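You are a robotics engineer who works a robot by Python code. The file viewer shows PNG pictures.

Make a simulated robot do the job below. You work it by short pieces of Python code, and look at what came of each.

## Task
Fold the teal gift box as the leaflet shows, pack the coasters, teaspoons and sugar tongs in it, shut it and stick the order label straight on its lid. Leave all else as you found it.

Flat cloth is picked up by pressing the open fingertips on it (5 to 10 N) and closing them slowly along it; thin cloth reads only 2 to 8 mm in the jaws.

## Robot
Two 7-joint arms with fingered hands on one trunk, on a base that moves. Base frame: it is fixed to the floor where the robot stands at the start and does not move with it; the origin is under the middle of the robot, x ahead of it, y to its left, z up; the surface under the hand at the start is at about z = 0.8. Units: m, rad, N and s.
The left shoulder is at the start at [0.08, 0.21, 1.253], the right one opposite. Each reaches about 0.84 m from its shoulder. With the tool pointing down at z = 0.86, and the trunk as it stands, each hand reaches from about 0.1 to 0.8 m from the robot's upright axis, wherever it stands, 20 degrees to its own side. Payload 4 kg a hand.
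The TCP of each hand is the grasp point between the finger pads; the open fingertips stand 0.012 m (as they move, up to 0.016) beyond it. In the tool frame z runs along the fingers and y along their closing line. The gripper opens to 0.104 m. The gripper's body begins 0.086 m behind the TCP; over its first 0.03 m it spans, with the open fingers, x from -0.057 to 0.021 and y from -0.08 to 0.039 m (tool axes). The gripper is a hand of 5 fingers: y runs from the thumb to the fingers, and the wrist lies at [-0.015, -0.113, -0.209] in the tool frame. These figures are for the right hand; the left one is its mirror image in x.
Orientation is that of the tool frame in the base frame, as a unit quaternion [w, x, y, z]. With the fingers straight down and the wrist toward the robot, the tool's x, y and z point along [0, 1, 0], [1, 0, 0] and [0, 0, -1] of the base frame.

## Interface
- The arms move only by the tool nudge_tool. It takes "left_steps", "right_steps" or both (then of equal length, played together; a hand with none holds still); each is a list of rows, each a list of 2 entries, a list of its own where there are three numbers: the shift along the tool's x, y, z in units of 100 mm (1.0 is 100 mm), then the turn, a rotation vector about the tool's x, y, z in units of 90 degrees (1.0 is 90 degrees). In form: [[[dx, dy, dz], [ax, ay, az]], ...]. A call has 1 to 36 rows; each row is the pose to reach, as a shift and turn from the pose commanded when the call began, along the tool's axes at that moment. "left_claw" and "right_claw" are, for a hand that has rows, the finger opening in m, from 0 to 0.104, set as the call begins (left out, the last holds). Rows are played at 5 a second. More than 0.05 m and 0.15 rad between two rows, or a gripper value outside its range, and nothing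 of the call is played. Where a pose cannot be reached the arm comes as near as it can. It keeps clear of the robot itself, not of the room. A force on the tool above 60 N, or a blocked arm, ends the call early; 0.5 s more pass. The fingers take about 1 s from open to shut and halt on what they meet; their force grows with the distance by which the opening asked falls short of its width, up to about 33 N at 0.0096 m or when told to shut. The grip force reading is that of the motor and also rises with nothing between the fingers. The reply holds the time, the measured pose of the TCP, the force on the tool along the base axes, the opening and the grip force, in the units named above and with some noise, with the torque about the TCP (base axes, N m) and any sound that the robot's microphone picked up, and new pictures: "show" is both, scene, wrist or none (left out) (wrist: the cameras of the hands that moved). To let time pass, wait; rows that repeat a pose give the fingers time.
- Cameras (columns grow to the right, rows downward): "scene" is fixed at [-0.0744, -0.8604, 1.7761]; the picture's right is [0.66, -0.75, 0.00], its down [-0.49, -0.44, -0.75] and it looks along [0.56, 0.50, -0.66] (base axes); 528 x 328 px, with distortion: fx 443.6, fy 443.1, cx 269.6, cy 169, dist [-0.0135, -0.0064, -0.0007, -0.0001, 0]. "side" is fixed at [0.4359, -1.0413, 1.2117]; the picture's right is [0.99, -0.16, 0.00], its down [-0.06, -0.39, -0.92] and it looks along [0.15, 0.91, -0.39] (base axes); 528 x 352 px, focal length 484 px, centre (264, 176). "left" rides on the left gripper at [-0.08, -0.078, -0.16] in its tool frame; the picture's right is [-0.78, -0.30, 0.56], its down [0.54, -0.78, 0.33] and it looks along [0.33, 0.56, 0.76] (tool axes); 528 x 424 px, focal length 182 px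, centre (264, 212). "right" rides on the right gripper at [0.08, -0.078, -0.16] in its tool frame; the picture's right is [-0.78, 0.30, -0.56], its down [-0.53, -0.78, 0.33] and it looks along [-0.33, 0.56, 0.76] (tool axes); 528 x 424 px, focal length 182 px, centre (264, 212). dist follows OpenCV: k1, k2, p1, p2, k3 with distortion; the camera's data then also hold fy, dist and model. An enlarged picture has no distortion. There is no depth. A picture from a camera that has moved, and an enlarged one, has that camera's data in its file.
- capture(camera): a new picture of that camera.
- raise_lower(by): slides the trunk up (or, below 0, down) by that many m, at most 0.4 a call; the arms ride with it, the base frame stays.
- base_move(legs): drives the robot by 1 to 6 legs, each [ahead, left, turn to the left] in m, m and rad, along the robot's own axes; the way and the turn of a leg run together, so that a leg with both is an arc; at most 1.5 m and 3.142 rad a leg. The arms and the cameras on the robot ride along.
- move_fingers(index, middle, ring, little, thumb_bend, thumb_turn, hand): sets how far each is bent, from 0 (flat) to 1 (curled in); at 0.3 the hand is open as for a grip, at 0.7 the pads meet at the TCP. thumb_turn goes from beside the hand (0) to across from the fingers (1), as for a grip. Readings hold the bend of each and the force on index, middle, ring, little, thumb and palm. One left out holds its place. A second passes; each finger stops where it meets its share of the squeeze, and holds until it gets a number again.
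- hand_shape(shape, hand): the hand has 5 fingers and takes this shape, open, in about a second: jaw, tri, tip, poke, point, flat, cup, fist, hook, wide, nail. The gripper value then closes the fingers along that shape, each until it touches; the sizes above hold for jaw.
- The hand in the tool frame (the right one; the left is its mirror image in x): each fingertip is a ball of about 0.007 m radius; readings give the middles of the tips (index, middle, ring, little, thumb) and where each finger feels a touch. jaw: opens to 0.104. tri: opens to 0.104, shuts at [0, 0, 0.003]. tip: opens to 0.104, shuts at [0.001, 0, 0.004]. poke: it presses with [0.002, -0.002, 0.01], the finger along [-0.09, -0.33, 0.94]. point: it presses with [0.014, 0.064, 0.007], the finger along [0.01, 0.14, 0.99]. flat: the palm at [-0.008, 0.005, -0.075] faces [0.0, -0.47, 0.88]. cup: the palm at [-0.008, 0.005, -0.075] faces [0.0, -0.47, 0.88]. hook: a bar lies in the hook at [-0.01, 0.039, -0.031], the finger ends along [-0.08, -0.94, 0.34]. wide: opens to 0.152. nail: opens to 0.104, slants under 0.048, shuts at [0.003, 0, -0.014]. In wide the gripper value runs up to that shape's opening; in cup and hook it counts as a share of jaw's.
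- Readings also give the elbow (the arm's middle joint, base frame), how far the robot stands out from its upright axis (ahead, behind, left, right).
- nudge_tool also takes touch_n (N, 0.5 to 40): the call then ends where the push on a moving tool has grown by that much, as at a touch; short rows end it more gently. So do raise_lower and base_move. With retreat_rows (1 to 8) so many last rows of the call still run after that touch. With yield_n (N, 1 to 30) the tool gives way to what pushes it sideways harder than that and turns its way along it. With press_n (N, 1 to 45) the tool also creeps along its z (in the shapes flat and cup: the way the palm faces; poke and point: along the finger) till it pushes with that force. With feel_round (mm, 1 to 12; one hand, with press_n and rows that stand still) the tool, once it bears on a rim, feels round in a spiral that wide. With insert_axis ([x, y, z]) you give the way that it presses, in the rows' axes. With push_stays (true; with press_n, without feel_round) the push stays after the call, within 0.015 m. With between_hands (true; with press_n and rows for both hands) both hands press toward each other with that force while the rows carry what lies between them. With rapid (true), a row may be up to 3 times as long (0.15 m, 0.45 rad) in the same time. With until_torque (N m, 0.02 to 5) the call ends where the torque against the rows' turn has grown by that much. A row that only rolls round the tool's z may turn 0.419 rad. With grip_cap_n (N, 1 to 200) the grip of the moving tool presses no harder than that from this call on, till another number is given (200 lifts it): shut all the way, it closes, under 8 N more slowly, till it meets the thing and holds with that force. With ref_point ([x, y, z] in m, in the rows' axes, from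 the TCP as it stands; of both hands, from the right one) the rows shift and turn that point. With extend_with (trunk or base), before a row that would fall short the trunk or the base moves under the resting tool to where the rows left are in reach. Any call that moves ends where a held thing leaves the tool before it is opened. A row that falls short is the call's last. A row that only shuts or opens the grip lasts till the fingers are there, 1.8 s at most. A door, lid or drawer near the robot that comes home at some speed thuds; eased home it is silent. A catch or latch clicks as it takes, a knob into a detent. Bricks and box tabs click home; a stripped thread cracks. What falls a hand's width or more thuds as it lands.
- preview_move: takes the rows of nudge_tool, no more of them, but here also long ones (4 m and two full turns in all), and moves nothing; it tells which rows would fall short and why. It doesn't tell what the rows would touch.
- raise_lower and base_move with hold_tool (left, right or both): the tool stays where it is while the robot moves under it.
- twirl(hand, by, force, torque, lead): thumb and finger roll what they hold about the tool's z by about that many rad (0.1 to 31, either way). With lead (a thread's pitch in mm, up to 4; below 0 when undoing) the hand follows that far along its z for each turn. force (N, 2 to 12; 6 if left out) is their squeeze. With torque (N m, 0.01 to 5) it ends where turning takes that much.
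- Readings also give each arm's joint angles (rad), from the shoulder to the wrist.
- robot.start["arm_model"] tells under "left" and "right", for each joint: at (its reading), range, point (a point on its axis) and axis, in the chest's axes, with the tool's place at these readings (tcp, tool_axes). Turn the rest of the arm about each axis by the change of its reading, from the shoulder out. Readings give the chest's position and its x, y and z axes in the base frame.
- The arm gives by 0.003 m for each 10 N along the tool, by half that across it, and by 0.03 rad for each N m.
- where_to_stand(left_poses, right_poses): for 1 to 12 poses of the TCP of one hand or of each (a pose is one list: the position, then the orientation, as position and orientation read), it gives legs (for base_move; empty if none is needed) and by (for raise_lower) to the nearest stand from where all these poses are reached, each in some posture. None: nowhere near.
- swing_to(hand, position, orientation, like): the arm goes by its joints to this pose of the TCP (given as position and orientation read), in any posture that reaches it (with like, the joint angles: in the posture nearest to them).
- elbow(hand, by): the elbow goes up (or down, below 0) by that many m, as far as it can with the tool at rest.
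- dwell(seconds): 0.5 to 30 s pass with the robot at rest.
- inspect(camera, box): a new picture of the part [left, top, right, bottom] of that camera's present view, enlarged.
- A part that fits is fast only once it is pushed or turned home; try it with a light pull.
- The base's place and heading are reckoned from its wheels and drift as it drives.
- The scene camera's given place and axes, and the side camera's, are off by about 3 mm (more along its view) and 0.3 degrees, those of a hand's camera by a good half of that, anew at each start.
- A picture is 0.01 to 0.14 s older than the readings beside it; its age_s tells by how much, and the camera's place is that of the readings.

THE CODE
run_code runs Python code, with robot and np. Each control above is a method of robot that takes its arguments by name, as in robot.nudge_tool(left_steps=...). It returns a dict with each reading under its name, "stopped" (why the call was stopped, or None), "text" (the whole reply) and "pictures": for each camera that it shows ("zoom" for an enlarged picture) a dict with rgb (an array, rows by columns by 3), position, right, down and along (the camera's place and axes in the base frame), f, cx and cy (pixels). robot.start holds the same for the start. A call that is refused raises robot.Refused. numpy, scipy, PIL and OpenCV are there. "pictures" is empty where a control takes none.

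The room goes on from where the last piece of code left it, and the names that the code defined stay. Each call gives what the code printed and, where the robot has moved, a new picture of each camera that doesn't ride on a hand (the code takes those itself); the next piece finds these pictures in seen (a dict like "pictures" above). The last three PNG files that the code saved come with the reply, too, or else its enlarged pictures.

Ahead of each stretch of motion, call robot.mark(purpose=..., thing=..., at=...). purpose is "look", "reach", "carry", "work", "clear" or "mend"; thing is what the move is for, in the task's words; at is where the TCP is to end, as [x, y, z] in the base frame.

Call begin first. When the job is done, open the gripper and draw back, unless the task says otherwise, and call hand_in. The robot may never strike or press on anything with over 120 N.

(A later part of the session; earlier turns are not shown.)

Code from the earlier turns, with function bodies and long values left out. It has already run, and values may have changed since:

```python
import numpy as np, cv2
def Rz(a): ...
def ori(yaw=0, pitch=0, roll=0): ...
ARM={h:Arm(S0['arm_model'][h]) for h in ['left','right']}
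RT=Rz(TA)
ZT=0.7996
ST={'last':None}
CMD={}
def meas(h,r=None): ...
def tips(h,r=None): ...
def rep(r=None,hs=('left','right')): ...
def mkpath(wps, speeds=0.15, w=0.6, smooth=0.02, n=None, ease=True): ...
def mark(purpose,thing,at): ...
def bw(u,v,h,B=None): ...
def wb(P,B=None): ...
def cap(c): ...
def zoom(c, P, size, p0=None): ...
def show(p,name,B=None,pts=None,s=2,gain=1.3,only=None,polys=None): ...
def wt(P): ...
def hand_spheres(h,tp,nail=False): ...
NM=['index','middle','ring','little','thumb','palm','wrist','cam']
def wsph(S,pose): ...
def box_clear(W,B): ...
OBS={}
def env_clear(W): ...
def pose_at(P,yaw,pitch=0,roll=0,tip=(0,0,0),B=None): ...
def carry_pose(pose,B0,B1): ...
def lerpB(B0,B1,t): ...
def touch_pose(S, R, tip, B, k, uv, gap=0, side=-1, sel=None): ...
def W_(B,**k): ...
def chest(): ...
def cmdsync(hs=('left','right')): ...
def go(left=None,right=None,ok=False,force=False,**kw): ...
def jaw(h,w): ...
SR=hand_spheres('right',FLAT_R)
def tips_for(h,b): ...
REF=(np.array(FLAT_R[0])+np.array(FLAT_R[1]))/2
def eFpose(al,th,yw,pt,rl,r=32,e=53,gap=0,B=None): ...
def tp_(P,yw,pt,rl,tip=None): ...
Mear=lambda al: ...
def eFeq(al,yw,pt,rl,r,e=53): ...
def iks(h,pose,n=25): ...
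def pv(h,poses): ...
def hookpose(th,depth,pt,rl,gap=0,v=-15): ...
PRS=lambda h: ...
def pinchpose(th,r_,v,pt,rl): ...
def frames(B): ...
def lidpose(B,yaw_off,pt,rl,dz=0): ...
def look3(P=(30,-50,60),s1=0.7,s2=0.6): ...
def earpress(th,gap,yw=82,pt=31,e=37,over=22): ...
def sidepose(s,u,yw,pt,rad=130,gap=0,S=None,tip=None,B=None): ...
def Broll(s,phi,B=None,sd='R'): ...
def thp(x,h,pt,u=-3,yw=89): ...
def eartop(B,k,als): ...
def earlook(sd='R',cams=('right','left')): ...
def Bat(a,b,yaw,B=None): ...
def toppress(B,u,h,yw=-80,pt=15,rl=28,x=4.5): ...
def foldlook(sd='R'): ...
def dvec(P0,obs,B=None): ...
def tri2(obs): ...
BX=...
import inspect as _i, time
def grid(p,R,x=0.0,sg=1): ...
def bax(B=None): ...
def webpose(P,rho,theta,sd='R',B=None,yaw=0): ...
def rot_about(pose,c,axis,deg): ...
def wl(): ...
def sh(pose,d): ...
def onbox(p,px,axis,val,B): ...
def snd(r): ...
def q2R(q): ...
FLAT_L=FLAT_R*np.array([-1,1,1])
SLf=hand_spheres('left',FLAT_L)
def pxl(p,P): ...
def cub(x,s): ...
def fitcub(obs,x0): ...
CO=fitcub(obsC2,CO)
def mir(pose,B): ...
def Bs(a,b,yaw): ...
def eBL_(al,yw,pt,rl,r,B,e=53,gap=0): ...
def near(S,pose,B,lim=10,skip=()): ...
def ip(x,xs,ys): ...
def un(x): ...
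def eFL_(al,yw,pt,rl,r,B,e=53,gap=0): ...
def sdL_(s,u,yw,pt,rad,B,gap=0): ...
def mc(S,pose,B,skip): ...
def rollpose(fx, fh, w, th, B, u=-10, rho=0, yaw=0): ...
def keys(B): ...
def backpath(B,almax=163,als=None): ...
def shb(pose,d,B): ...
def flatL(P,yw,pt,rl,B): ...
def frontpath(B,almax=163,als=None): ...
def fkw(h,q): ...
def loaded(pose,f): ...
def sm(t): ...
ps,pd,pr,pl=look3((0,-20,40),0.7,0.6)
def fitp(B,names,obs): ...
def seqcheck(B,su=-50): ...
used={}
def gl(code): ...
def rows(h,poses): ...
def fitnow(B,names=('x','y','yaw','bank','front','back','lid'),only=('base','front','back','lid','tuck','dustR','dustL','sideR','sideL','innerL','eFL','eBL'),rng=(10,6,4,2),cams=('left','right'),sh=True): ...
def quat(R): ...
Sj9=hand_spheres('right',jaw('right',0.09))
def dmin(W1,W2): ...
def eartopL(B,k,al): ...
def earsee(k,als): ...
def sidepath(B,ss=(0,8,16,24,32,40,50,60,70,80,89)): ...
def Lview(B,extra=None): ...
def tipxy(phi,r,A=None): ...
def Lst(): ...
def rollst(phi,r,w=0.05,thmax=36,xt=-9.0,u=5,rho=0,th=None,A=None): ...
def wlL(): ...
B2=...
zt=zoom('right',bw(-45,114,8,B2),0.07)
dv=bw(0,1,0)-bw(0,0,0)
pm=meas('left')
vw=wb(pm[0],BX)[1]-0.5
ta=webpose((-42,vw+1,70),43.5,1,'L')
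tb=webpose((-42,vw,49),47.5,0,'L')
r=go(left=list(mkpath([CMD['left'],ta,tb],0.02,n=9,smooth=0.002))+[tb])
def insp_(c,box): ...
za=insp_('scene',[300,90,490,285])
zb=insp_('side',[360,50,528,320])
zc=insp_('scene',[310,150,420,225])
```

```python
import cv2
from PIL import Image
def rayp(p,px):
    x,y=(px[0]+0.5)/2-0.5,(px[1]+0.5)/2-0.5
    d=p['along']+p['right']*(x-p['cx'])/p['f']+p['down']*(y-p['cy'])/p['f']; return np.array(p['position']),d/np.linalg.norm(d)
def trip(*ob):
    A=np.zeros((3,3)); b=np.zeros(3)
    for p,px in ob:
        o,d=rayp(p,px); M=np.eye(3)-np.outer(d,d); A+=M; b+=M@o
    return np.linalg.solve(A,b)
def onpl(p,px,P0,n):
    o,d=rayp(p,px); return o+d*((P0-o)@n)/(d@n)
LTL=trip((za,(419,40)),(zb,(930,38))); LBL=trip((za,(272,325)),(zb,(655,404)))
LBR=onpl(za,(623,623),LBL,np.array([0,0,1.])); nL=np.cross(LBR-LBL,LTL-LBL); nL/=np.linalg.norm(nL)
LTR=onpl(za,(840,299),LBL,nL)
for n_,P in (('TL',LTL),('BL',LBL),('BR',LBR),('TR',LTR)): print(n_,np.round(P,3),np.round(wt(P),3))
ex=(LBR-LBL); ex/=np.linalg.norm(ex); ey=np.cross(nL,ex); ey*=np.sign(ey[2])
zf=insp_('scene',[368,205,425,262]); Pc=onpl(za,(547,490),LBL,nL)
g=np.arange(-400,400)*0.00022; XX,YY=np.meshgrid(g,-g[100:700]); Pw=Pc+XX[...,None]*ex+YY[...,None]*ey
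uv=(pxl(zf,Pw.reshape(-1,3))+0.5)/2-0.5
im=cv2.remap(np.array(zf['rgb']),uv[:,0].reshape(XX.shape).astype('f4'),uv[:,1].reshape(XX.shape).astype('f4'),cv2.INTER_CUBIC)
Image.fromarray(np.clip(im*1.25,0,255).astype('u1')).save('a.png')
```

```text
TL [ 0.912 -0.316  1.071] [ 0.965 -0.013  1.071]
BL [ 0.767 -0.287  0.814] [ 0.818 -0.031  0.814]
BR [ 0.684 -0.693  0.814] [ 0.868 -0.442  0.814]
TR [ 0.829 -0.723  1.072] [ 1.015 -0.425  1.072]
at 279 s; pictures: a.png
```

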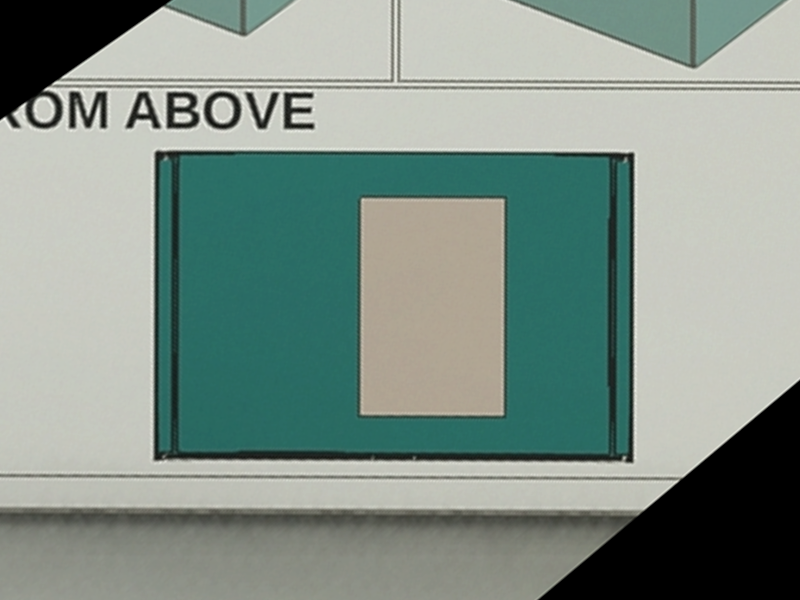

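```python
OBS.pop('leaflet',None); OBS['foot']=([0.83,-0.45,0.8],[1.02,-0.02,0.806])
LW=np.linalg.norm(LBR-LBL); LH=(LTL-LBL)@ey
def leafd(W):
    d=W[:,:3]-LBL; x=d@ex; y=d@ey; z=d@nL
    dd=np.sqrt((x-np.clip(x,0,LW))**2+(y-np.clip(y,-0.015,LH))**2+z**2)-W[:,3]; i=np.argmin(dd); return dd[i]*1000,NM[int(W[i,4])]
def allclear(W,B,lim=30,skip=()):
    d=dict(box_clear(W,B)) if B is not None else {}; d.update(env_clear(W)); d['leaflet']=leafd(W)
    return ' '.join('%s:%.0f(%s)'%(k,v[0],v[1]) for k,v in sorted(d.items(),key=lambda kv:kv[1][0]) if v[0]<lim and k not in skip)
def near(S,pose,B,lim=10,skip=()): return allclear(wsph(S,pose),B,lim,skip)
def tw(a,b,z): return RT.T@np.array([a,b,z])
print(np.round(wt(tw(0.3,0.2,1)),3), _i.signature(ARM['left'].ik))
def chest_at(a,b,hd,dz=0): return tw(a,b,1.2539+dz), Rz(np.radians(hd))
def ikw(h,pose,q0,ch=None):
    c,Rc=ch or chest(); o=ARM[h].ik(Rc.T@(pose[0]-c),Rc.T@pose[1],np.array(q0,float)); q=o[0]; f=ARM[h].fk(q)
    return q,o[1],c+np.array(f[2])@Rc.T
def armW(pts):
    out=[np.r_[pts[1]+(pts[3]-pts[1])*t,0.06,8] for t in np.linspace(0,1,8)]+[np.r_[pts[3]+(pts[5]-pts[3])*t,0.052,8] for t in np.linspace(0,1,10)]
    return np.array(out)
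def track(h,poses,q0,ch=None,S=None,B=None,lim=30,skip=(),every=1,pr=True):
    q=np.array(q0,float); out=[]
    for i,p_ in enumerate(poses):
        q,e,pts=ikw(h,p_,q,ch); out.append((q.copy(),e,pts))
        if pr and (i%every==0 or i==len(poses)-1):
            W=armW(pts) if S is None else np.vstack([armW(pts),wsph(S,p_)])
            print(np.round(wt(p_[0]),3),np.round(q,2),'E%.3f'%e if e>1e-3 else '',allclear(W,B,lim,skip))
    return out
Bp=W_(Bat(0.59,0.25,-7),dustL=85)
SRw=hand_spheres('right',tips_for('right',[0.24]*4+[0.2]) if False else jaw('right',0.12))
gC=(np.array([CO[0],CO[1],ZT+0.012]),ori(np.degrees(CO[2]),0,0))
qR=np.array(ST['last']['right_joint angles'])
for ar,hd,dz_ in [(0.26,-9.8,0),(0.26,-9.8,-0.08),(0.28,-9.8,-0.04),(0.26,-4,-0.05)]:
    print('--',ar,hd,dz_); ch=chest_at(ar,0.07,hd,dz_)
    plc=pose_at((3,0,15),0,0,0,B=Bp)
    wp=[(tw(0.62,0.03,1.0),ori(0,0,0)),(tw(0.85,0.06,0.93),ori(-5,0,0)),sh(gC,(0,0,0.05)),gC]
    o=track('right',mkpath(wp,0.3,ease=False),qR,ch,SRw,Bp,35,skip=('table','coasters'),every=3)
    track('right',mkpath([gC,wp[1],wp[0],sh(plc,(0,0,0.1)),plc],0.3,ease=False)[-4:],o[0][0],ch,SRw,Bp,20,skip=('table','coasters'),every=3)
```

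```text
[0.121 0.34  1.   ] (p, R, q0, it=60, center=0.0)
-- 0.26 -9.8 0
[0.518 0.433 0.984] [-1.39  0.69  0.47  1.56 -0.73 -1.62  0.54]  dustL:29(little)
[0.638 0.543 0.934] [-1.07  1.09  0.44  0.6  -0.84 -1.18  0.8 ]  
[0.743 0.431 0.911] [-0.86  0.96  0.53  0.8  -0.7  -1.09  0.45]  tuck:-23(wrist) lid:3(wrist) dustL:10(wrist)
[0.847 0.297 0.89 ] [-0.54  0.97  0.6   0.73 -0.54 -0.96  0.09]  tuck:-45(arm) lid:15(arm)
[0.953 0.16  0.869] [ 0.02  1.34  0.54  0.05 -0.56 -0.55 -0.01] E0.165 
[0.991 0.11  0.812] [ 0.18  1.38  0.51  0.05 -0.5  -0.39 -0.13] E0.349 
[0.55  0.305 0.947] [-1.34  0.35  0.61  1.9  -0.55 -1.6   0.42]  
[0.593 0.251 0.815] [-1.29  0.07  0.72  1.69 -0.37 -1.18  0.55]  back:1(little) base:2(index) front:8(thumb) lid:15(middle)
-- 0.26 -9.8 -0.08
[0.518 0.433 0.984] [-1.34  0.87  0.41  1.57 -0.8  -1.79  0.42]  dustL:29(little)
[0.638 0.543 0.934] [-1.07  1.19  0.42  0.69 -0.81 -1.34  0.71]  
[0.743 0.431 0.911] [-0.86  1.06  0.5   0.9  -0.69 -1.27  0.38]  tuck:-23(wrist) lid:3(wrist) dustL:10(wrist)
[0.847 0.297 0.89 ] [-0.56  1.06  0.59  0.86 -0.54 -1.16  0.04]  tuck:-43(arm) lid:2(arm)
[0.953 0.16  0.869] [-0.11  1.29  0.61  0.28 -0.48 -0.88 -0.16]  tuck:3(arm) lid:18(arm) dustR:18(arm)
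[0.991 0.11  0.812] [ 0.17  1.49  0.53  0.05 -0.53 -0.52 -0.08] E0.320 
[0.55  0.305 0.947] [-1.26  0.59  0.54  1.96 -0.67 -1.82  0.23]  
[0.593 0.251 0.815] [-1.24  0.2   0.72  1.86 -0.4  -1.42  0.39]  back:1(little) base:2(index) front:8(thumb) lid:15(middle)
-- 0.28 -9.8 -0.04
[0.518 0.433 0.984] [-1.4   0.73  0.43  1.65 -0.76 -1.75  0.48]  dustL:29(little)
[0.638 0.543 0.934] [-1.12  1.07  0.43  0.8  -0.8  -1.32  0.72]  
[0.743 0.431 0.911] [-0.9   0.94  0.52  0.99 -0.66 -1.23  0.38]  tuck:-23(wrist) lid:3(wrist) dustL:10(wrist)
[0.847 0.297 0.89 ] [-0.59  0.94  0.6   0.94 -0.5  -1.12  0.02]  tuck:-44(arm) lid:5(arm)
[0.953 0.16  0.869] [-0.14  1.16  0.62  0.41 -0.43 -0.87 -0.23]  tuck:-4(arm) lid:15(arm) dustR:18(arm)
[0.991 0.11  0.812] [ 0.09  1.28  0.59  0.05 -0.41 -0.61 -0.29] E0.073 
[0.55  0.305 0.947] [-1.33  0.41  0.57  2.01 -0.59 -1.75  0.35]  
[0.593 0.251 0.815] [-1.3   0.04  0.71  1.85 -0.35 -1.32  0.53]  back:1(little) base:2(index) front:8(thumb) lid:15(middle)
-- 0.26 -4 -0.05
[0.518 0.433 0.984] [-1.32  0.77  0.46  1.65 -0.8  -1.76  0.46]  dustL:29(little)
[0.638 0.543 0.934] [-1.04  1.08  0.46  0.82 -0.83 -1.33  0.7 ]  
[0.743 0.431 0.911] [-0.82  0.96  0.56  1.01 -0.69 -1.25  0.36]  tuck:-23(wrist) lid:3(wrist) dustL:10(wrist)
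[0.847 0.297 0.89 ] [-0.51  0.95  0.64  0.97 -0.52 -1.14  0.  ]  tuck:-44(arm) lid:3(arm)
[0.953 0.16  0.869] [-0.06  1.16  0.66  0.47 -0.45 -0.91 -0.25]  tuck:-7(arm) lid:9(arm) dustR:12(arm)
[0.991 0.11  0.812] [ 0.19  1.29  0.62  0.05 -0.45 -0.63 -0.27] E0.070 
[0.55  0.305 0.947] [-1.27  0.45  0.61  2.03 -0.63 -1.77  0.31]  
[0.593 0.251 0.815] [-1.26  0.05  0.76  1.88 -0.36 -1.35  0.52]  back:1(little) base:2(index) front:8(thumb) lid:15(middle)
at 279 s; pictures: none, as the robot has not moved
```

```python
def tw(a,b,z): return RT@np.array([a,b,z])
print(np.round(wt(tw(0.3,0.2,1)),3), np.round(wt(np.r_[ST['last']['robot x, y, heading'][:2],0]),3))
for ar,hd,dz_ in [(0.26,-9.8,0),(0.26,-9.8,-0.08),(0.28,-9.8,-0.04),(0.26,-4,-0.05)]:
    print('--',ar,hd,dz_); ch=chest_at(ar,0.07,hd,dz_)
    plc=pose_at((3,0,15),0,0,0,B=Bp)
    wp=[(tw(0.62,0.0,1.0),ori(0,0,0)),(tw(0.83,0.05,0.93),ori(-5,0,0)),sh(gC,(0,0,0.05)),gC]
    o=track('right',mkpath(wp,0.3,ease=False),qR,ch,SRw,Bp,35,skip=('table','coasters'),every=2)
    track('right',mkpath([wp[0],sh(plc,(0,0,0.12)),plc],0.3,ease=False),o[0][0],ch,SRw,Bp,20,skip=('table','coasters'),every=4)
```

```text
[0.3 0.2 1. ] [0.118 0.076 0.   ]
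-- 0.26 -9.8 0
[0.673 0.013 0.982] [-0.97  0.24  0.76  2.23 -0.18 -1.74 -0.07]  
[0.781 0.038 0.946] [-0.82  0.49  0.76  1.79 -0.27 -1.49 -0.16]  
[0.883 0.07  0.907] [-0.64  0.73  0.73  1.28 -0.37 -1.2  -0.17]  leaflet:32(palm)
[0.981 0.106 0.861] [-0.37  1.04  0.66  0.5  -0.55 -0.81 -0.01]  
[0.991 0.11  0.812] [-0.22  1.16  0.57  0.05 -0.7  -0.54  0.22] E0.023 
[0.614 0.052 0.986] [-1.21  0.14  0.65  2.32 -0.32 -1.81  0.21]  
[0.593 0.248 0.92 ] [-1.42  0.44  0.44  1.65 -0.68 -1.59  0.76]  lid:10(little)
[0.593 0.251 0.815] [-1.44  0.31  0.46  1.43 -0.66 -1.33  0.97]  back:1(little) base:2(index) front:8(thumb) lid:15(middle)
-- 0.26 -9.8 -0.08
[0.673 0.013 0.982] [-0.99  0.71  0.81  2.25 -0.53 -1.99 -0.43] E0.003 
[0.781 0.038 0.946] [-0.86  0.78  0.85  1.84 -0.48 -1.67 -0.35]  
[0.883 0.07  0.907] [-0.7   0.92  0.82  1.36 -0.51 -1.37 -0.26]  leaflet:32(palm)
[0.981 0.106 0.861] [-0.45  1.12  0.76  0.69 -0.61 -1.01 -0.1 ]  dustR:18(arm)
[0.991 0.11  0.812] [-0.38  1.12  0.75  0.48 -0.65 -0.84 -0.03]  dustR:9(arm)
[0.614 0.052 0.986] [-1.34  0.7   0.83  2.35 -0.77 -1.99 -0.3 ]  
[0.593 0.248 0.92 ] [-1.63  0.71  0.74  1.73 -0.92 -1.65  0.48]  lid:10(little)
[0.593 0.251 0.815] [-1.7   0.49  0.82  1.6  -0.8  -1.43  0.7 ]  back:1(little) base:2(index) front:8(thumb) lid:15(middle)
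-- 0.28 -9.8 -0.04
[0.673 0.013 0.982] [-0.96  0.38  0.71  2.32 -0.3  -1.93 -0.15]  
[0.781 0.038 0.946] [-0.82  0.54  0.72  1.9  -0.32 -1.63 -0.17]  
[0.883 0.07  0.907] [-0.67  0.73  0.69  1.42 -0.38 -1.34 -0.16]  leaflet:32(palm)
[0.981 0.106 0.861] [-0.46  0.98  0.65  0.76 -0.49 -0.99 -0.06]  dustR:24(arm)
[0.991 0.11  0.812] [-0.39  1.    0.63  0.54 -0.53 -0.81  0.  ]  dustR:16(arm)
[0.614 0.052 0.986] [-1.24  0.32  0.62  2.4  -0.49 -1.99  0.09] E0.003 
[0.593 0.248 0.92 ] [-1.48  0.5   0.44  1.72 -0.74 -1.71  0.71]  lid:10(little)
[0.593 0.251 0.815] [-1.51  0.33  0.47  1.55 -0.68 -1.46  0.93]  back:1(little) base:2(index) front:8(thumb) lid:15(middle)
-- 0.26 -4 -0.05
[0.673 0.013 0.982] [-0.84  0.45  0.76  2.33 -0.32 -1.98 -0.25]  
[0.781 0.038 0.946] [-0.72  0.58  0.76  1.92 -0.33 -1.67 -0.24]  
[0.883 0.07  0.907] [-0.57  0.76  0.73  1.44 -0.39 -1.37 -0.21]  leaflet:32(palm)
[0.981 0.106 0.861] [-0.36  0.99  0.68  0.81 -0.49 -1.02 -0.11]  dustR:16(arm)
[0.991 0.11  0.812] [-0.3   0.99  0.68  0.6  -0.52 -0.85 -0.06]  dustR:6(arm)
[0.614 0.052 0.986] [-1.26  0.42  0.81  2.43 -0.57 -1.99 -0.08] E0.005 
[0.593 0.248 0.92 ] [-1.52  0.54  0.64  1.78 -0.82 -1.69  0.61]  lid:10(little)
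[0.593 0.251 0.815] [-1.58  0.34  0.7   1.61 -0.72 -1.45  0.85]  back:1(little) base:2(index) front:8(thumb) lid:15(middle)
at 279 s; pictures: none, as the robot has not moved
```

```python
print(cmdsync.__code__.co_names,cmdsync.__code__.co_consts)
cmdsync(('right',)); print(np.round(CMD['right'][0]-meas('right')[0],4),np.round(CMD['left'][0]-meas('left')[0],4))
def dustR_(g,yw,pt,rl,B,s=82,d=50,gap=0):
    R=ori(B['yaw']+yw,pt,rl)
    return un(touch_pose(SR,R,REF,W_(B,dustR=g),'dustR',(152+s,-112-d),gap))
def dustpath(B,sd,gs):
    out=[]
    for g in gs:
        p_=dustR_(g,ip(g,[0,90,175],[82,72,48]),ip(g,[0,90,175],[24,24,18]),0,B,s=ip(g,[0,90,175],[80,80,76]),d=ip(g,[0,90,175],[42,44,48]))
        out.append(p_ if sd=='R' else mir(p_,B))
    return out
Bp=W_(Bat(0.59,0.235,-6),back=86,lid=0,tuck=-1,dustL=0,dustR=0)
gs=[0,15,30,45,60,75,90,105,120,135,150,163,175]
hR=wsph(Sj9,carry_pose(meas('right'),BX,Bp))
for g,p_ in zip(gs,dustpath(Bp,'L',gs)):
    print(g,np.round(wb(p_[0]+FLAT_L[:3]@p_[1].T,Bp)).tolist(),near(SLf,p_,W_(Bp,dustL=g),22),round(dmin(wsph(SLf,p_),hR)))
o=track('left',dustpath(Bp,'L',gs),ST['last']['left_joint angles'],None,None,Bp,60,every=3)
o=track('right',dustpath(Bp,'R',gs),[-0.7,0.54,0.55,1.2,0.4,-1.58,-1.42],None,SR,Bp,60,every=3,skip=('dustR','lid','tuck','back','sideR','stripR','innerR','eBR'))
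```

```text
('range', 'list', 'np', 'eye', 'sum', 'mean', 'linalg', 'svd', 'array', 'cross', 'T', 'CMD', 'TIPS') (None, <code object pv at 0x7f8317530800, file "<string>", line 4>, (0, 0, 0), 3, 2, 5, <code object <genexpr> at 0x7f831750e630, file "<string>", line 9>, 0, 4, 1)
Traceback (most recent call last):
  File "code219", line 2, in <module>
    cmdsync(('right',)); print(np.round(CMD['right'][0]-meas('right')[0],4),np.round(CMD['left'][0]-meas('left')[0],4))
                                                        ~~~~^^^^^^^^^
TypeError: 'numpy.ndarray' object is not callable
at 279 s; pictures: scene, side
```

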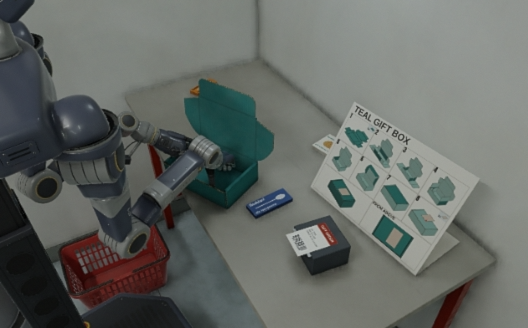

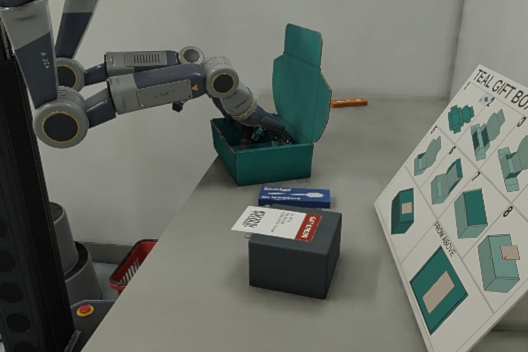

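```python
qR=q2R
PROT={g:globals()[g] for g in used if g in globals() and callable(globals()[g])}
def guard():
    for k,v in PROT.items():
        if not callable(globals().get(k)): print('restored',k); globals()[k]=v
cmdsync(('right',)); print(np.round(CMD['right'][0]-meas('right')[0],4),np.round(CMD['left'][0]-meas('left')[0],4))
def dustR_(g,yw,pt,rl,B,s=82,d=50,gap=0):
    R=ori(B['yaw']+yw,pt,rl)
    return un(touch_pose(SR,R,REF,W_(B,dustR=g),'dustR',(152+s,-112-d),gap))
def dustpath(B,sd,gs):
    out=[]
    for g in gs:
        p_=dustR_(g,ip(g,[0,90,175],[82,72,48]),ip(g,[0,90,175],[24,24,18]),0,B,s=ip(g,[0,90,175],[80,80,76]),d=ip(g,[0,90,175],[42,44,48]))
        out.append(p_ if sd=='R' else mir(p_,B))
    return out
Bp=W_(Bat(0.59,0.235,-6),back=86,lid=0,tuck=-1,dustL=0,dustR=0)
gs=[0,15,30,45,60,75,90,105,120,135,150,163,175]
hR=wsph(Sj9,carry_pose(meas('right'),BX,Bp))
for g,p_ in zip(gs,dustpath(Bp,'L',gs)):
    print(g,np.round(wb(p_[0]+FLAT_L[:3]@p_[1].T,Bp)).tolist(),near(SLf,p_,W_(Bp,dustL=g),22),round(dmin(wsph(SLf,p_),hR)))
o=track('left',dustpath(Bp,'L',gs),ST['last']['left_joint angles'],None,None,Bp,60,every=3)
o=track('right',dustpath(Bp,'R',gs),[-0.7,0.54,0.55,1.2,0.4,-1.58,-1.42],None,SR,Bp,60,every=3,skip=('dustR','lid','tuck','back','sideR','stripR','innerR','eBR'))
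```

```text
[-0.0028 -0.0009 -0.0156] [ 0.0013 -0.0033 -0.0189]
0 [[102.0, 158.0, 151.0], [125.0, 150.0, 153.0], [146.0, 162.0, 154.0]] dustL:0(index) 169
15 [[85.0, 162.0, 152.0], [109.0, 154.0, 154.0], [129.0, 167.0, 156.0]] dustL:0(index) 166
30 [[71.0, 161.0, 153.0], [95.0, 154.0, 155.0], [115.0, 167.0, 156.0]] dustL:0(index) 161
45 [[58.0, 156.0, 154.0], [82.0, 149.0, 156.0], [101.0, 163.0, 157.0]] dustL:0(index) 153
60 [[46.0, 147.0, 154.0], [71.0, 141.0, 157.0], [90.0, 156.0, 158.0]] dustL:0(index) 142
75 [[38.0, 135.0, 155.0], [62.0, 129.0, 158.0], [81.0, 145.0, 159.0]] dustL:0(index) 130
90 [[34.0, 125.0, 155.0], [58.0, 120.0, 158.0], [77.0, 136.0, 159.0]] dustL:0(middle) lid:20(ring) 121
105 [[31.0, 114.0, 155.0], [56.0, 111.0, 157.0], [73.0, 129.0, 159.0]] dustL:0(middle) lid:16(ring) 111
120 [[30.0, 103.0, 154.0], [56.0, 102.0, 157.0], [71.0, 120.0, 158.0]] dustL:0(middle) lid:12(ring) 101
135 [[33.0, 91.0, 154.0], [58.0, 92.0, 156.0], [72.0, 111.0, 157.0]] dustL:0(middle) lid:10(ring) 91
150 [[37.0, 80.0, 153.0], [62.0, 82.0, 154.0], [75.0, 103.0, 156.0]] dustL:0(ring) lid:7(ring) 82
163 [[40.0, 72.0, 152.0], [65.0, 76.0, 154.0], [77.0, 97.0, 155.0]] dustL:0(ring) lid:5(ring) 76
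175 [[45.0, 64.0, 151.0], [70.0, 69.0, 153.0], [80.0, 91.0, 155.0]] dustL:0(ring) lid:2(ring) 71
[0.639 0.488 0.893] [ 0.54  1.3  -0.38  0.05  1.35 -1.67 -2.17] E0.146 
[0.59  0.474 0.896] [ 0.77  0.86 -0.39  0.65  1.33 -1.74 -1.77]  
[0.567 0.436 0.897] [ 0.84  0.63 -0.39  1.03  1.29 -1.71 -1.58]  
[0.556 0.397 0.9  ] [ 0.87  0.39 -0.4   1.42  1.14 -1.56 -1.31]  
[0.56  0.364 0.902] [ 0.83  0.23 -0.44  1.64  0.96 -1.41 -1.08]  
[0.74  0.026 0.893] [ 0.14  1.11  0.65  0.2   0.42 -1.6  -1.93]  
[0.69  0.018 0.896] [-0.07  0.81  0.74  0.84  0.52 -1.81 -1.77]  
[0.653 0.042 0.897] [-0.27  0.64  0.82  1.16  0.6  -1.79 -1.63]  
[0.627 0.074 0.9  ] [-0.57  0.45  0.91  1.48  0.64 -1.58 -1.35]  
[0.616 0.105 0.902] [-0.81  0.34  0.92  1.63  0.55 -1.33 -1.05]
at 279 s; pictures: scene, side
```

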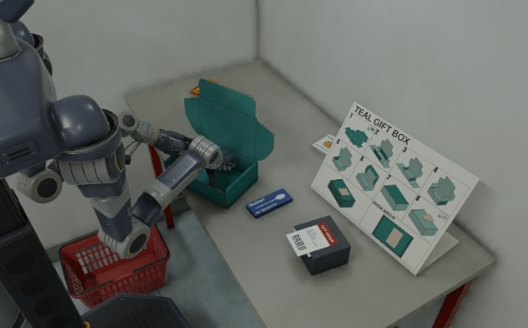

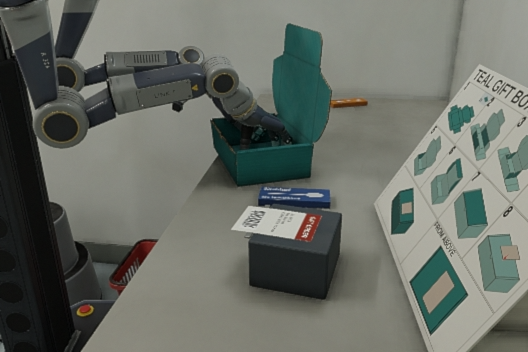

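```python
def dustpath(B,sd,gs):
    out=[]
    for g in gs:
        p_=dustR_(g,ip(g,[0,60,110,175],[68,68,60,42]),ip(g,[0,90,175],[18,20,16]),0,B,s=ip(g,[0,90,175],[80,80,76]),d=ip(g,[0,60,110,175],[46,44,44,48]))
        out.append(p_ if sd=='R' else mir(p_,B))
    return out
for g,p_ in zip(gs,dustpath(Bp,'L',gs)):
    print(g,np.round(wb(p_[0]+FLAT_L[[0,1,2,4]]@p_[1].T,Bp)).tolist(),near(SLf,p_,W_(Bp,dustL=g),22),round(dmin(wsph(SLf,p_),hR)))
o=track('left',dustpath(Bp,'L',gs),ST['last']['left_joint angles'],None,None,Bp,60,every=2)
o=track('right',dustpath(Bp,'R',gs),[-0.7,0.54,0.55,1.2,0.4,-1.58,-1.42],None,SR,Bp,60,every=2,skip=('dustR','lid','tuck','back','sideR','stripR','innerR','eBR'))
```

```text
0 [[107.0, 160.0, 151.0], [132.0, 156.0, 152.0], [149.0, 173.0, 154.0], [64.0, 189.0, 164.0]] dustL:0(index) 172
15 [[88.0, 163.0, 152.0], [113.0, 160.0, 154.0], [130.0, 177.0, 156.0], [45.0, 193.0, 165.0]] dustL:0(index) 168
30 [[71.0, 162.0, 153.0], [96.0, 159.0, 155.0], [113.0, 176.0, 157.0], [28.0, 191.0, 166.0]] dustL:0(index) 161
45 [[57.0, 156.0, 154.0], [82.0, 153.0, 156.0], [100.0, 170.0, 158.0], [15.0, 186.0, 167.0]] dustL:0(index) 153
60 [[46.0, 147.0, 155.0], [71.0, 144.0, 157.0], [88.0, 161.0, 158.0], [3.0, 177.0, 167.0]] dustL:0(index) 142
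75 [[38.0, 135.0, 155.0], [63.0, 133.0, 157.0], [79.0, 150.0, 159.0], [-6.0, 162.0, 168.0]] dustL:0(index) 130
90 [[33.0, 121.0, 156.0], [59.0, 120.0, 158.0], [74.0, 139.0, 159.0], [-12.0, 147.0, 168.0]] dustL:0(middle) 118
105 [[32.0, 112.0, 155.0], [57.0, 112.0, 157.0], [72.0, 131.0, 159.0], [-14.0, 136.0, 168.0]] dustL:0(middle) lid:18(ring) 109
120 [[32.0, 101.0, 155.0], [57.0, 103.0, 156.0], [71.0, 123.0, 158.0], [-16.0, 122.0, 168.0]] dustL:0(middle) lid:14(ring) 99
135 [[34.0, 89.0, 154.0], [59.0, 93.0, 155.0], [71.0, 114.0, 157.0], [-15.0, 107.0, 167.0]] dustL:0(middle) lid:11(ring) 90
150 [[39.0, 78.0, 153.0], [64.0, 83.0, 154.0], [74.0, 105.0, 156.0], [-11.0, 92.0, 167.0]] dustL:0(middle) lid:8(ring) 81
163 [[44.0, 70.0, 152.0], [68.0, 76.0, 153.0], [77.0, 99.0, 155.0], [-7.0, 80.0, 167.0]] dustL:0(ring) lid:5(ring) 75
175 [[48.0, 62.0, 151.0], [72.0, 70.0, 152.0], [80.0, 93.0, 155.0], [-3.0, 70.0, 166.0]] dustL:0(ring) lid:2(ring) 71
[0.623 0.488 0.901] [ 0.74  0.88 -0.38  0.7   1.25 -1.59 -1.61]  
[0.588 0.482 0.903] [ 0.82  0.76 -0.39  0.9   1.24 -1.66 -1.56]  
[0.567 0.462 0.903] [ 0.86  0.66 -0.39  1.07  1.23 -1.69 -1.51]  
[0.554 0.43  0.903] [ 0.89  0.5  -0.39  1.29  1.19 -1.65 -1.39]  
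[0.549 0.406 0.904] [ 0.89  0.38 -0.4   1.47  1.1  -1.58 -1.27]  
[0.551 0.378 0.904] [ 0.86  0.26 -0.43  1.64  0.97 -1.46 -1.11]  
[0.556 0.358 0.904] [ 0.82  0.17 -0.46  1.74  0.84 -1.36 -0.96]  
[0.726 0.019 0.901] [-0.1   0.85  0.73  0.86  0.43 -1.67 -1.64]  
[0.691 0.009 0.903] [-0.16  0.74  0.77  1.06  0.48 -1.76 -1.62]  
[0.664 0.019 0.903] [-0.25  0.66  0.81  1.2   0.53 -1.79 -1.58]  
[0.639 0.043 0.903] [-0.41  0.53  0.87  1.39  0.6  -1.71 -1.46]  
[0.625 0.062 0.904] [-0.57  0.44  0.9   1.53  0.61 -1.59 -1.3 ]  
[0.615 0.089 0.904] [-0.76  0.34  0.92  1.64  0.56 -1.4  -1.08]  
[0.61  0.109 0.904] [-0.89  0.29  0.91  1.7   0.46 -1.25 -0.87]
at 279 s; pictures: none, as the robot has not moved
```

```python
ps=cap('scene'); show(ps,'a_scene',BX)
pd=cap('side'); show(pd,'a_side',BX)
pl=cap('left'); show(pl,'a_left',BX)
rep()
import dis
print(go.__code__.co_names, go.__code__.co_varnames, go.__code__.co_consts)
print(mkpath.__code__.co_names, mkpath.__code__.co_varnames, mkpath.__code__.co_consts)
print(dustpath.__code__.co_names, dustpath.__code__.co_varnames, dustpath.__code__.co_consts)
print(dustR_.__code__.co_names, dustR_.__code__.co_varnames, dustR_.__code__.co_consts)
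```

```text
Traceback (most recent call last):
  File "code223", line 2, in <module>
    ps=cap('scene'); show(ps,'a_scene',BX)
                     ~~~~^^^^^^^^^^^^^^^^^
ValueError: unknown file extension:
at 279 s; pictures: none, as the robot has not moved
```

```python
ps=cap('scene'); show(ps,'a_scene.png',BX)
pd=cap('side'); show(pd,'a_side.png',BX)
pl=cap('left'); show(pl,'a_left.png',BX)
rep()
import dis
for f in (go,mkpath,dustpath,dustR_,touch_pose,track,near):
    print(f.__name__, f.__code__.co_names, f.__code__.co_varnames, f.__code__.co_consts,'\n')
```

```text
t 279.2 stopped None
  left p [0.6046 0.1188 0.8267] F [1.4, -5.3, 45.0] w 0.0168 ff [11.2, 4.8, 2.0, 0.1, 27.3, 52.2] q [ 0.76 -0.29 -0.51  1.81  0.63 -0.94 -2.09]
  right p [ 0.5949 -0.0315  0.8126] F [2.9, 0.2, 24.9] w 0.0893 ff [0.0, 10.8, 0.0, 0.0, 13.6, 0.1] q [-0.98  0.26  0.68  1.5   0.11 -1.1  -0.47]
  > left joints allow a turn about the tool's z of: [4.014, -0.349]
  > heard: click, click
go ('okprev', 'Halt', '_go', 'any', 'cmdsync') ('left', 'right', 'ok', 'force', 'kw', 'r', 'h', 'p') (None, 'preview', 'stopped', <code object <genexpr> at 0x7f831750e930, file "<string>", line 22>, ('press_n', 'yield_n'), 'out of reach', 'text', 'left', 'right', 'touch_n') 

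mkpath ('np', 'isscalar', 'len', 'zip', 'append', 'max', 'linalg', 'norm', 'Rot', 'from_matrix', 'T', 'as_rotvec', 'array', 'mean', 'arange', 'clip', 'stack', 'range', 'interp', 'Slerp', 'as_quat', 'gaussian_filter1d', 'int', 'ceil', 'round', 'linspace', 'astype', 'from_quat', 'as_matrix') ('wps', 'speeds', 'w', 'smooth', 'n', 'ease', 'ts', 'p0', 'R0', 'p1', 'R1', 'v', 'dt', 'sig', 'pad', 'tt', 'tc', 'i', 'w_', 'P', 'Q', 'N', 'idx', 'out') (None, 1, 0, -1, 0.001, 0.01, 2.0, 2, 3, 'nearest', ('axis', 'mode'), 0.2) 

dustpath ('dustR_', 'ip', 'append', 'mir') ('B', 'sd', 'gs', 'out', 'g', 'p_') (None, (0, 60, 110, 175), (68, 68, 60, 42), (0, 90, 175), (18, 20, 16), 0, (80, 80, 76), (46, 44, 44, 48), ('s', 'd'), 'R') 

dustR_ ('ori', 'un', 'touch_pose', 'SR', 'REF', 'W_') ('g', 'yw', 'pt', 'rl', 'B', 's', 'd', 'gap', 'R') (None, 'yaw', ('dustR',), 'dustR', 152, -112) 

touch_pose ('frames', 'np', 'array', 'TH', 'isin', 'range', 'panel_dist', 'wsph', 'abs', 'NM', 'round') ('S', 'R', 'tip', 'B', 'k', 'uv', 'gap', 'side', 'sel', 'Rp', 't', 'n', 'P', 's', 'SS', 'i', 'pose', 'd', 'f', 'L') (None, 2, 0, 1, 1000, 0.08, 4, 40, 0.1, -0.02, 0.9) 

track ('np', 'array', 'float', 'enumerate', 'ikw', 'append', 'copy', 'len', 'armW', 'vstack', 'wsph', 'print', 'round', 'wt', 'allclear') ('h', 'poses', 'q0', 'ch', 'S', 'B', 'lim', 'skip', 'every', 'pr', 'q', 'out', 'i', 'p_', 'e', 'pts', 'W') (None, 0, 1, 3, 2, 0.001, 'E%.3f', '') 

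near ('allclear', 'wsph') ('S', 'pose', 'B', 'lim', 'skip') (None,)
at 279 s; pictures: a_scene.png, a_side.png, a_left.png
```

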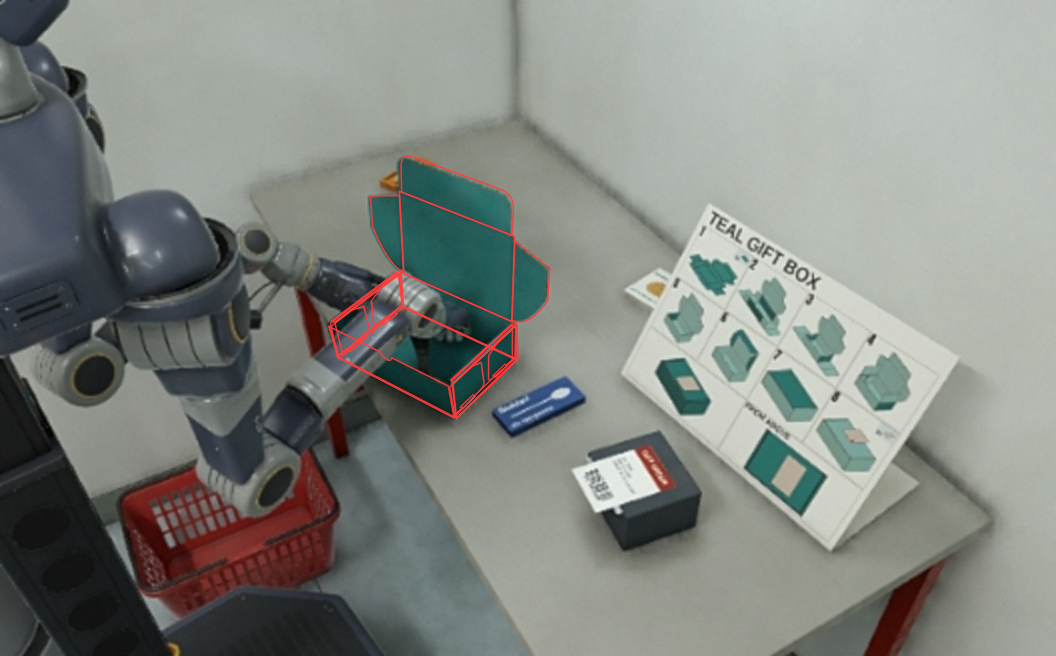

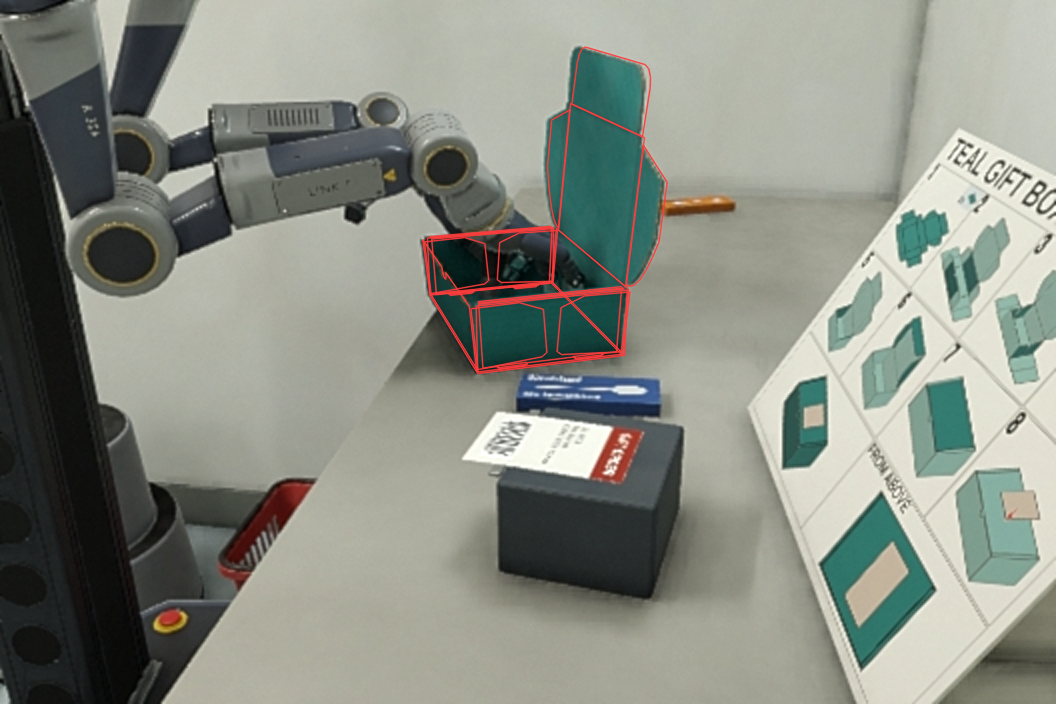

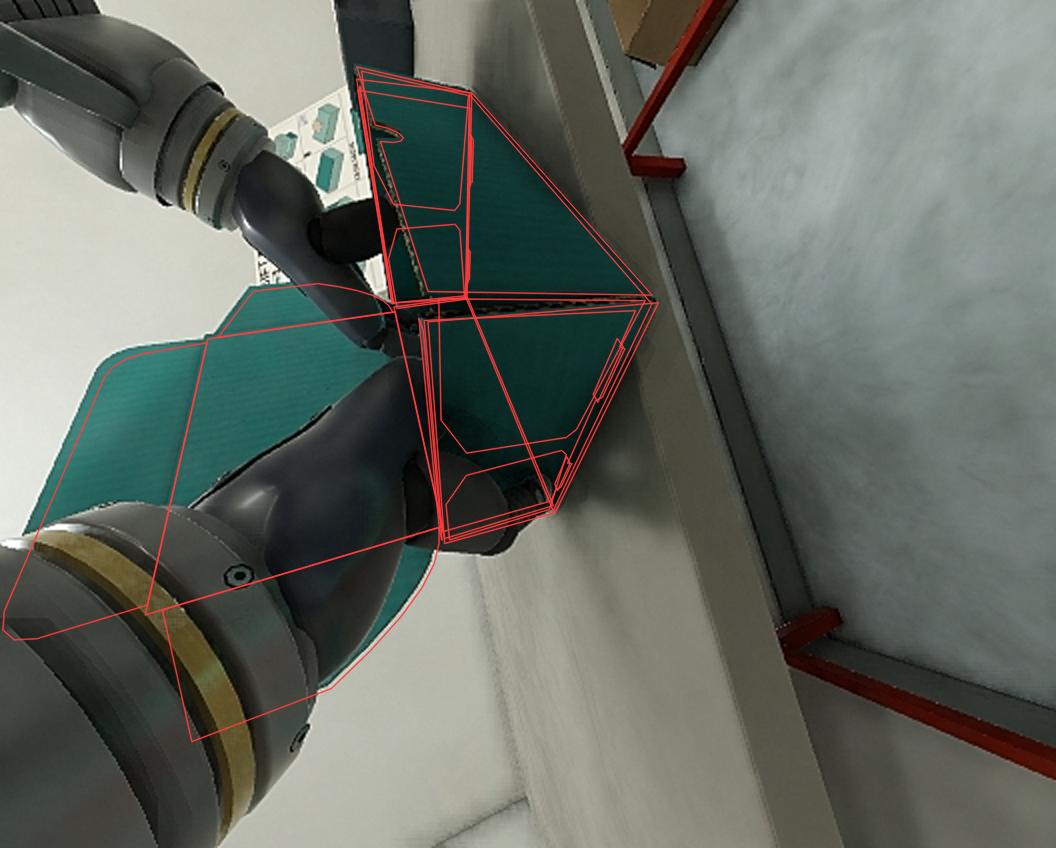

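```python
z=insp_('scene',[305,95,485,280]); show(z,'a_leaf.png',None,s=2)
z=insp_('side',[370,130,470,240]); show(z,'a_leaf2.png',None,s=2)
z=insp_('scene',[335,150,405,200]); show(z,'a_leaf3.png',None,s=2)
```

```text
at 279 s; pictures: a_leaf.png, a_leaf2.png, a_leaf3.png
```

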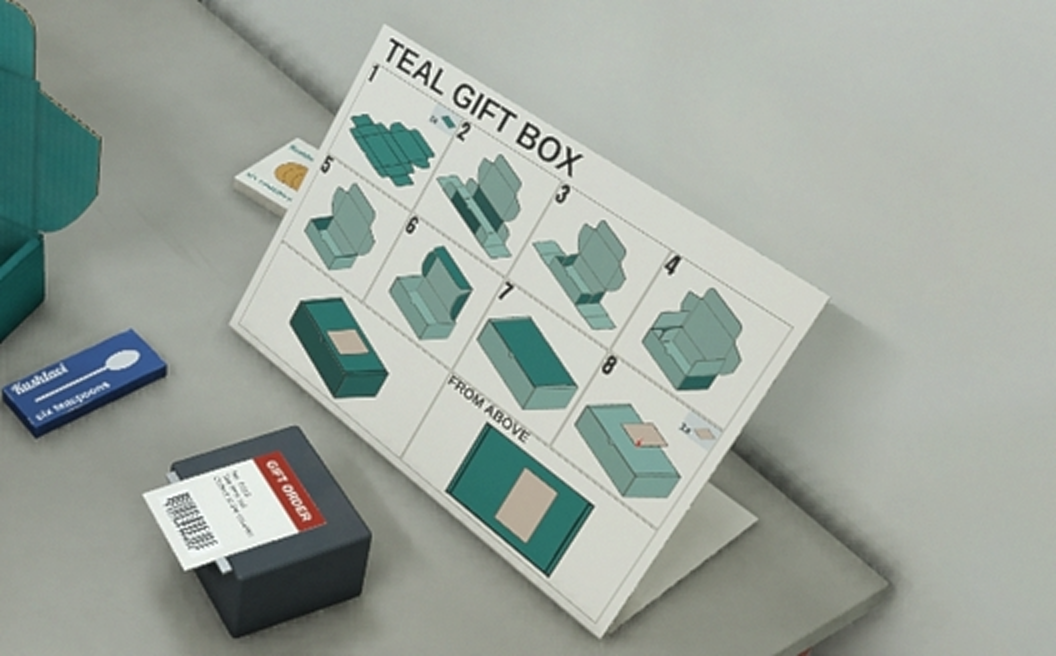

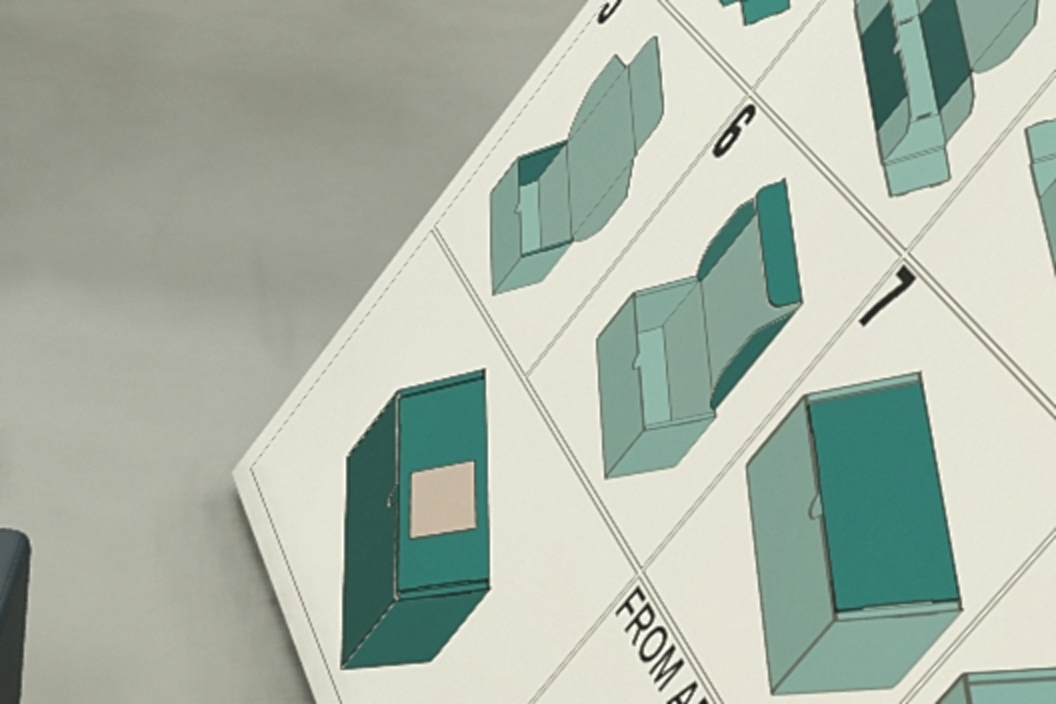

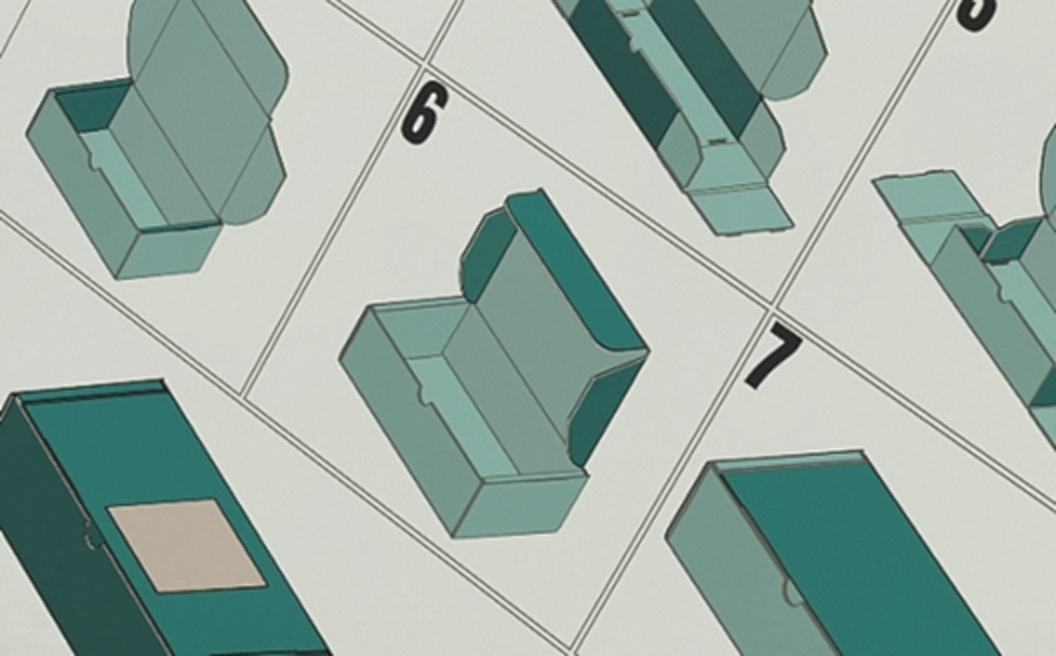

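```python
print(Bp['org'],Bp['yaw'],wt(Bp['org']))
mL=meas('left'); mR=meas('right')
print(mL[0],CMD['left'][0],mR[0],CMD['right'][0])
tL=sh(mL,(0,0,-0.001)); tR=sh(mR,(0,0,-0.0005))
cl=[carry_pose(tL,BX,lerpB(BX,Bp,t)) for t in np.linspace(0,1,6)]
cr=[carry_pose(tR,BX,lerpB(BX,Bp,t)) for t in np.linspace(0,1,6)]
print(np.round(cl[-1][0]-cl[0][0],4),np.round(cr[-1][0]-cr[0][0],4))
r=ST['last']
print([k for k in r.keys()])
print(pv('left',cl)); print(pv('right',cr))
```

```text
[0.63398206 0.0373062  0.7996    ] -6 [0.59   0.235  0.7996]
[0.6046 0.1188 0.8267] [0.60585543 0.11546048 0.80782378] [ 0.5949 -0.0315  0.8126] [ 0.59205 -0.0324   0.797  ]
[0.071  0.0437 0.    ] [0.0363 0.0501 0.    ]
['stopped', 'text', 'time', 'left_position', 'left_orientation', 'left_ft_force', 'left_moment', 'left_grip_width', 'left_grip_force', 'left_shape', 'left_bend', 'left_finger forces', 'left_fingertips', 'left_touch', 'left_joint angles', 'left_elbow', 'right_position', 'right_orientation', 'right_ft_force', 'right_still pressing with', 'right_moment', 'right_grip_width', 'right_grip_force', 'right_shape', 'right_bend', 'right_finger forces', 'right_fingertips', 'right_touch', 'right_joint angles', 'right_elbow', "left joints allow a turn about the tool's z of", 'trunk travel left (down, up)', 'robot x, y, heading', 'stands out', 'chest position', 'chest axes', 'heard', 'pictures']
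['every row is in reach']
['every row is in reach']
at 279 s; pictures: scene, side
```

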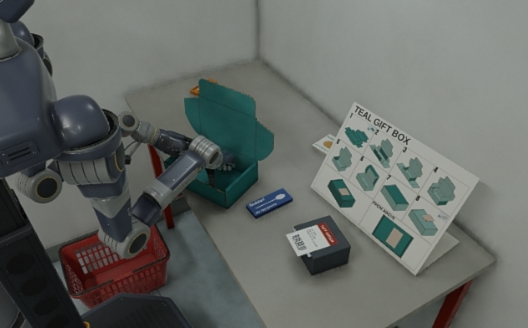

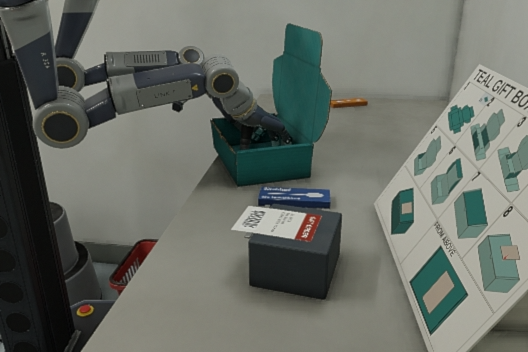

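```python
mark('carry','teal gift box',list(np.round(cl[-1][0],3)))
pl_=mkpath([CMD['left'],tL],0.03,n=4); pr_=mkpath([CMD['right'],tR],0.03,n=4)
r=go(left=pl_,right=pr_)
rep(r)
print(CMD['left'][0]-meas('left')[0], CMD['right'][0]-meas('right')[0])
```

```text
left rows 4 err mm [-0.7 -1.   0. ] deg [-0.2  1.2  0.3]
right rows 4 err mm [ 1.3 -0.3  1.9] deg [-0.   0.2 -0. ]
t 280.4 stopped None
  left p [0.6039 0.1178 0.8257] F [-1.8, -0.1, 4.9] w 0.0175 ff [11.6, 5.9, 2.7, 0.0, 24.4, 11.2] q [ 0.74 -0.29 -0.5   1.83  0.6  -0.95 -2.04]
  right p [ 0.5962 -0.0318  0.814 ] F [0.7, -0.8, 2.7] w 0.0877 ff [0.1, 2.1, 0.0, 0.0, 0.5, 0.0] q [-0.98  0.25  0.68  1.52  0.12 -1.11 -0.46]
  > left joints allow a turn about the tool's z of: [2.793, -0.349]
  > right joints allow a turn about the tool's z of: [3.142, -2.618]
t 280.4 stopped None
  left p [0.6039 0.1178 0.8257] F [-1.8, -0.1, 4.9] w 0.0175 ff [11.6, 5.9, 2.7, 0.0, 24.4, 11.2] q [ 0.74 -0.29 -0.5   1.83  0.6  -0.95 -2.04]
  right p [ 0.5962 -0.0318  0.814 ] F [0.7, -0.8, 2.7] w 0.0877 ff [0.1, 2.1, 0.0, 0.0, 0.5, 0.0] q [-0.98  0.25  0.68  1.52  0.12 -1.11 -0.46]
  > left joints allow a turn about the tool's z of: [2.793, -0.349]
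  > right joints allow a turn about the tool's z of: [3.142, -2.618]
[0.0007 0.001  0.    ] [-0.0013  0.0003 -0.0019]
at 280 s; pictures: scene, side
```

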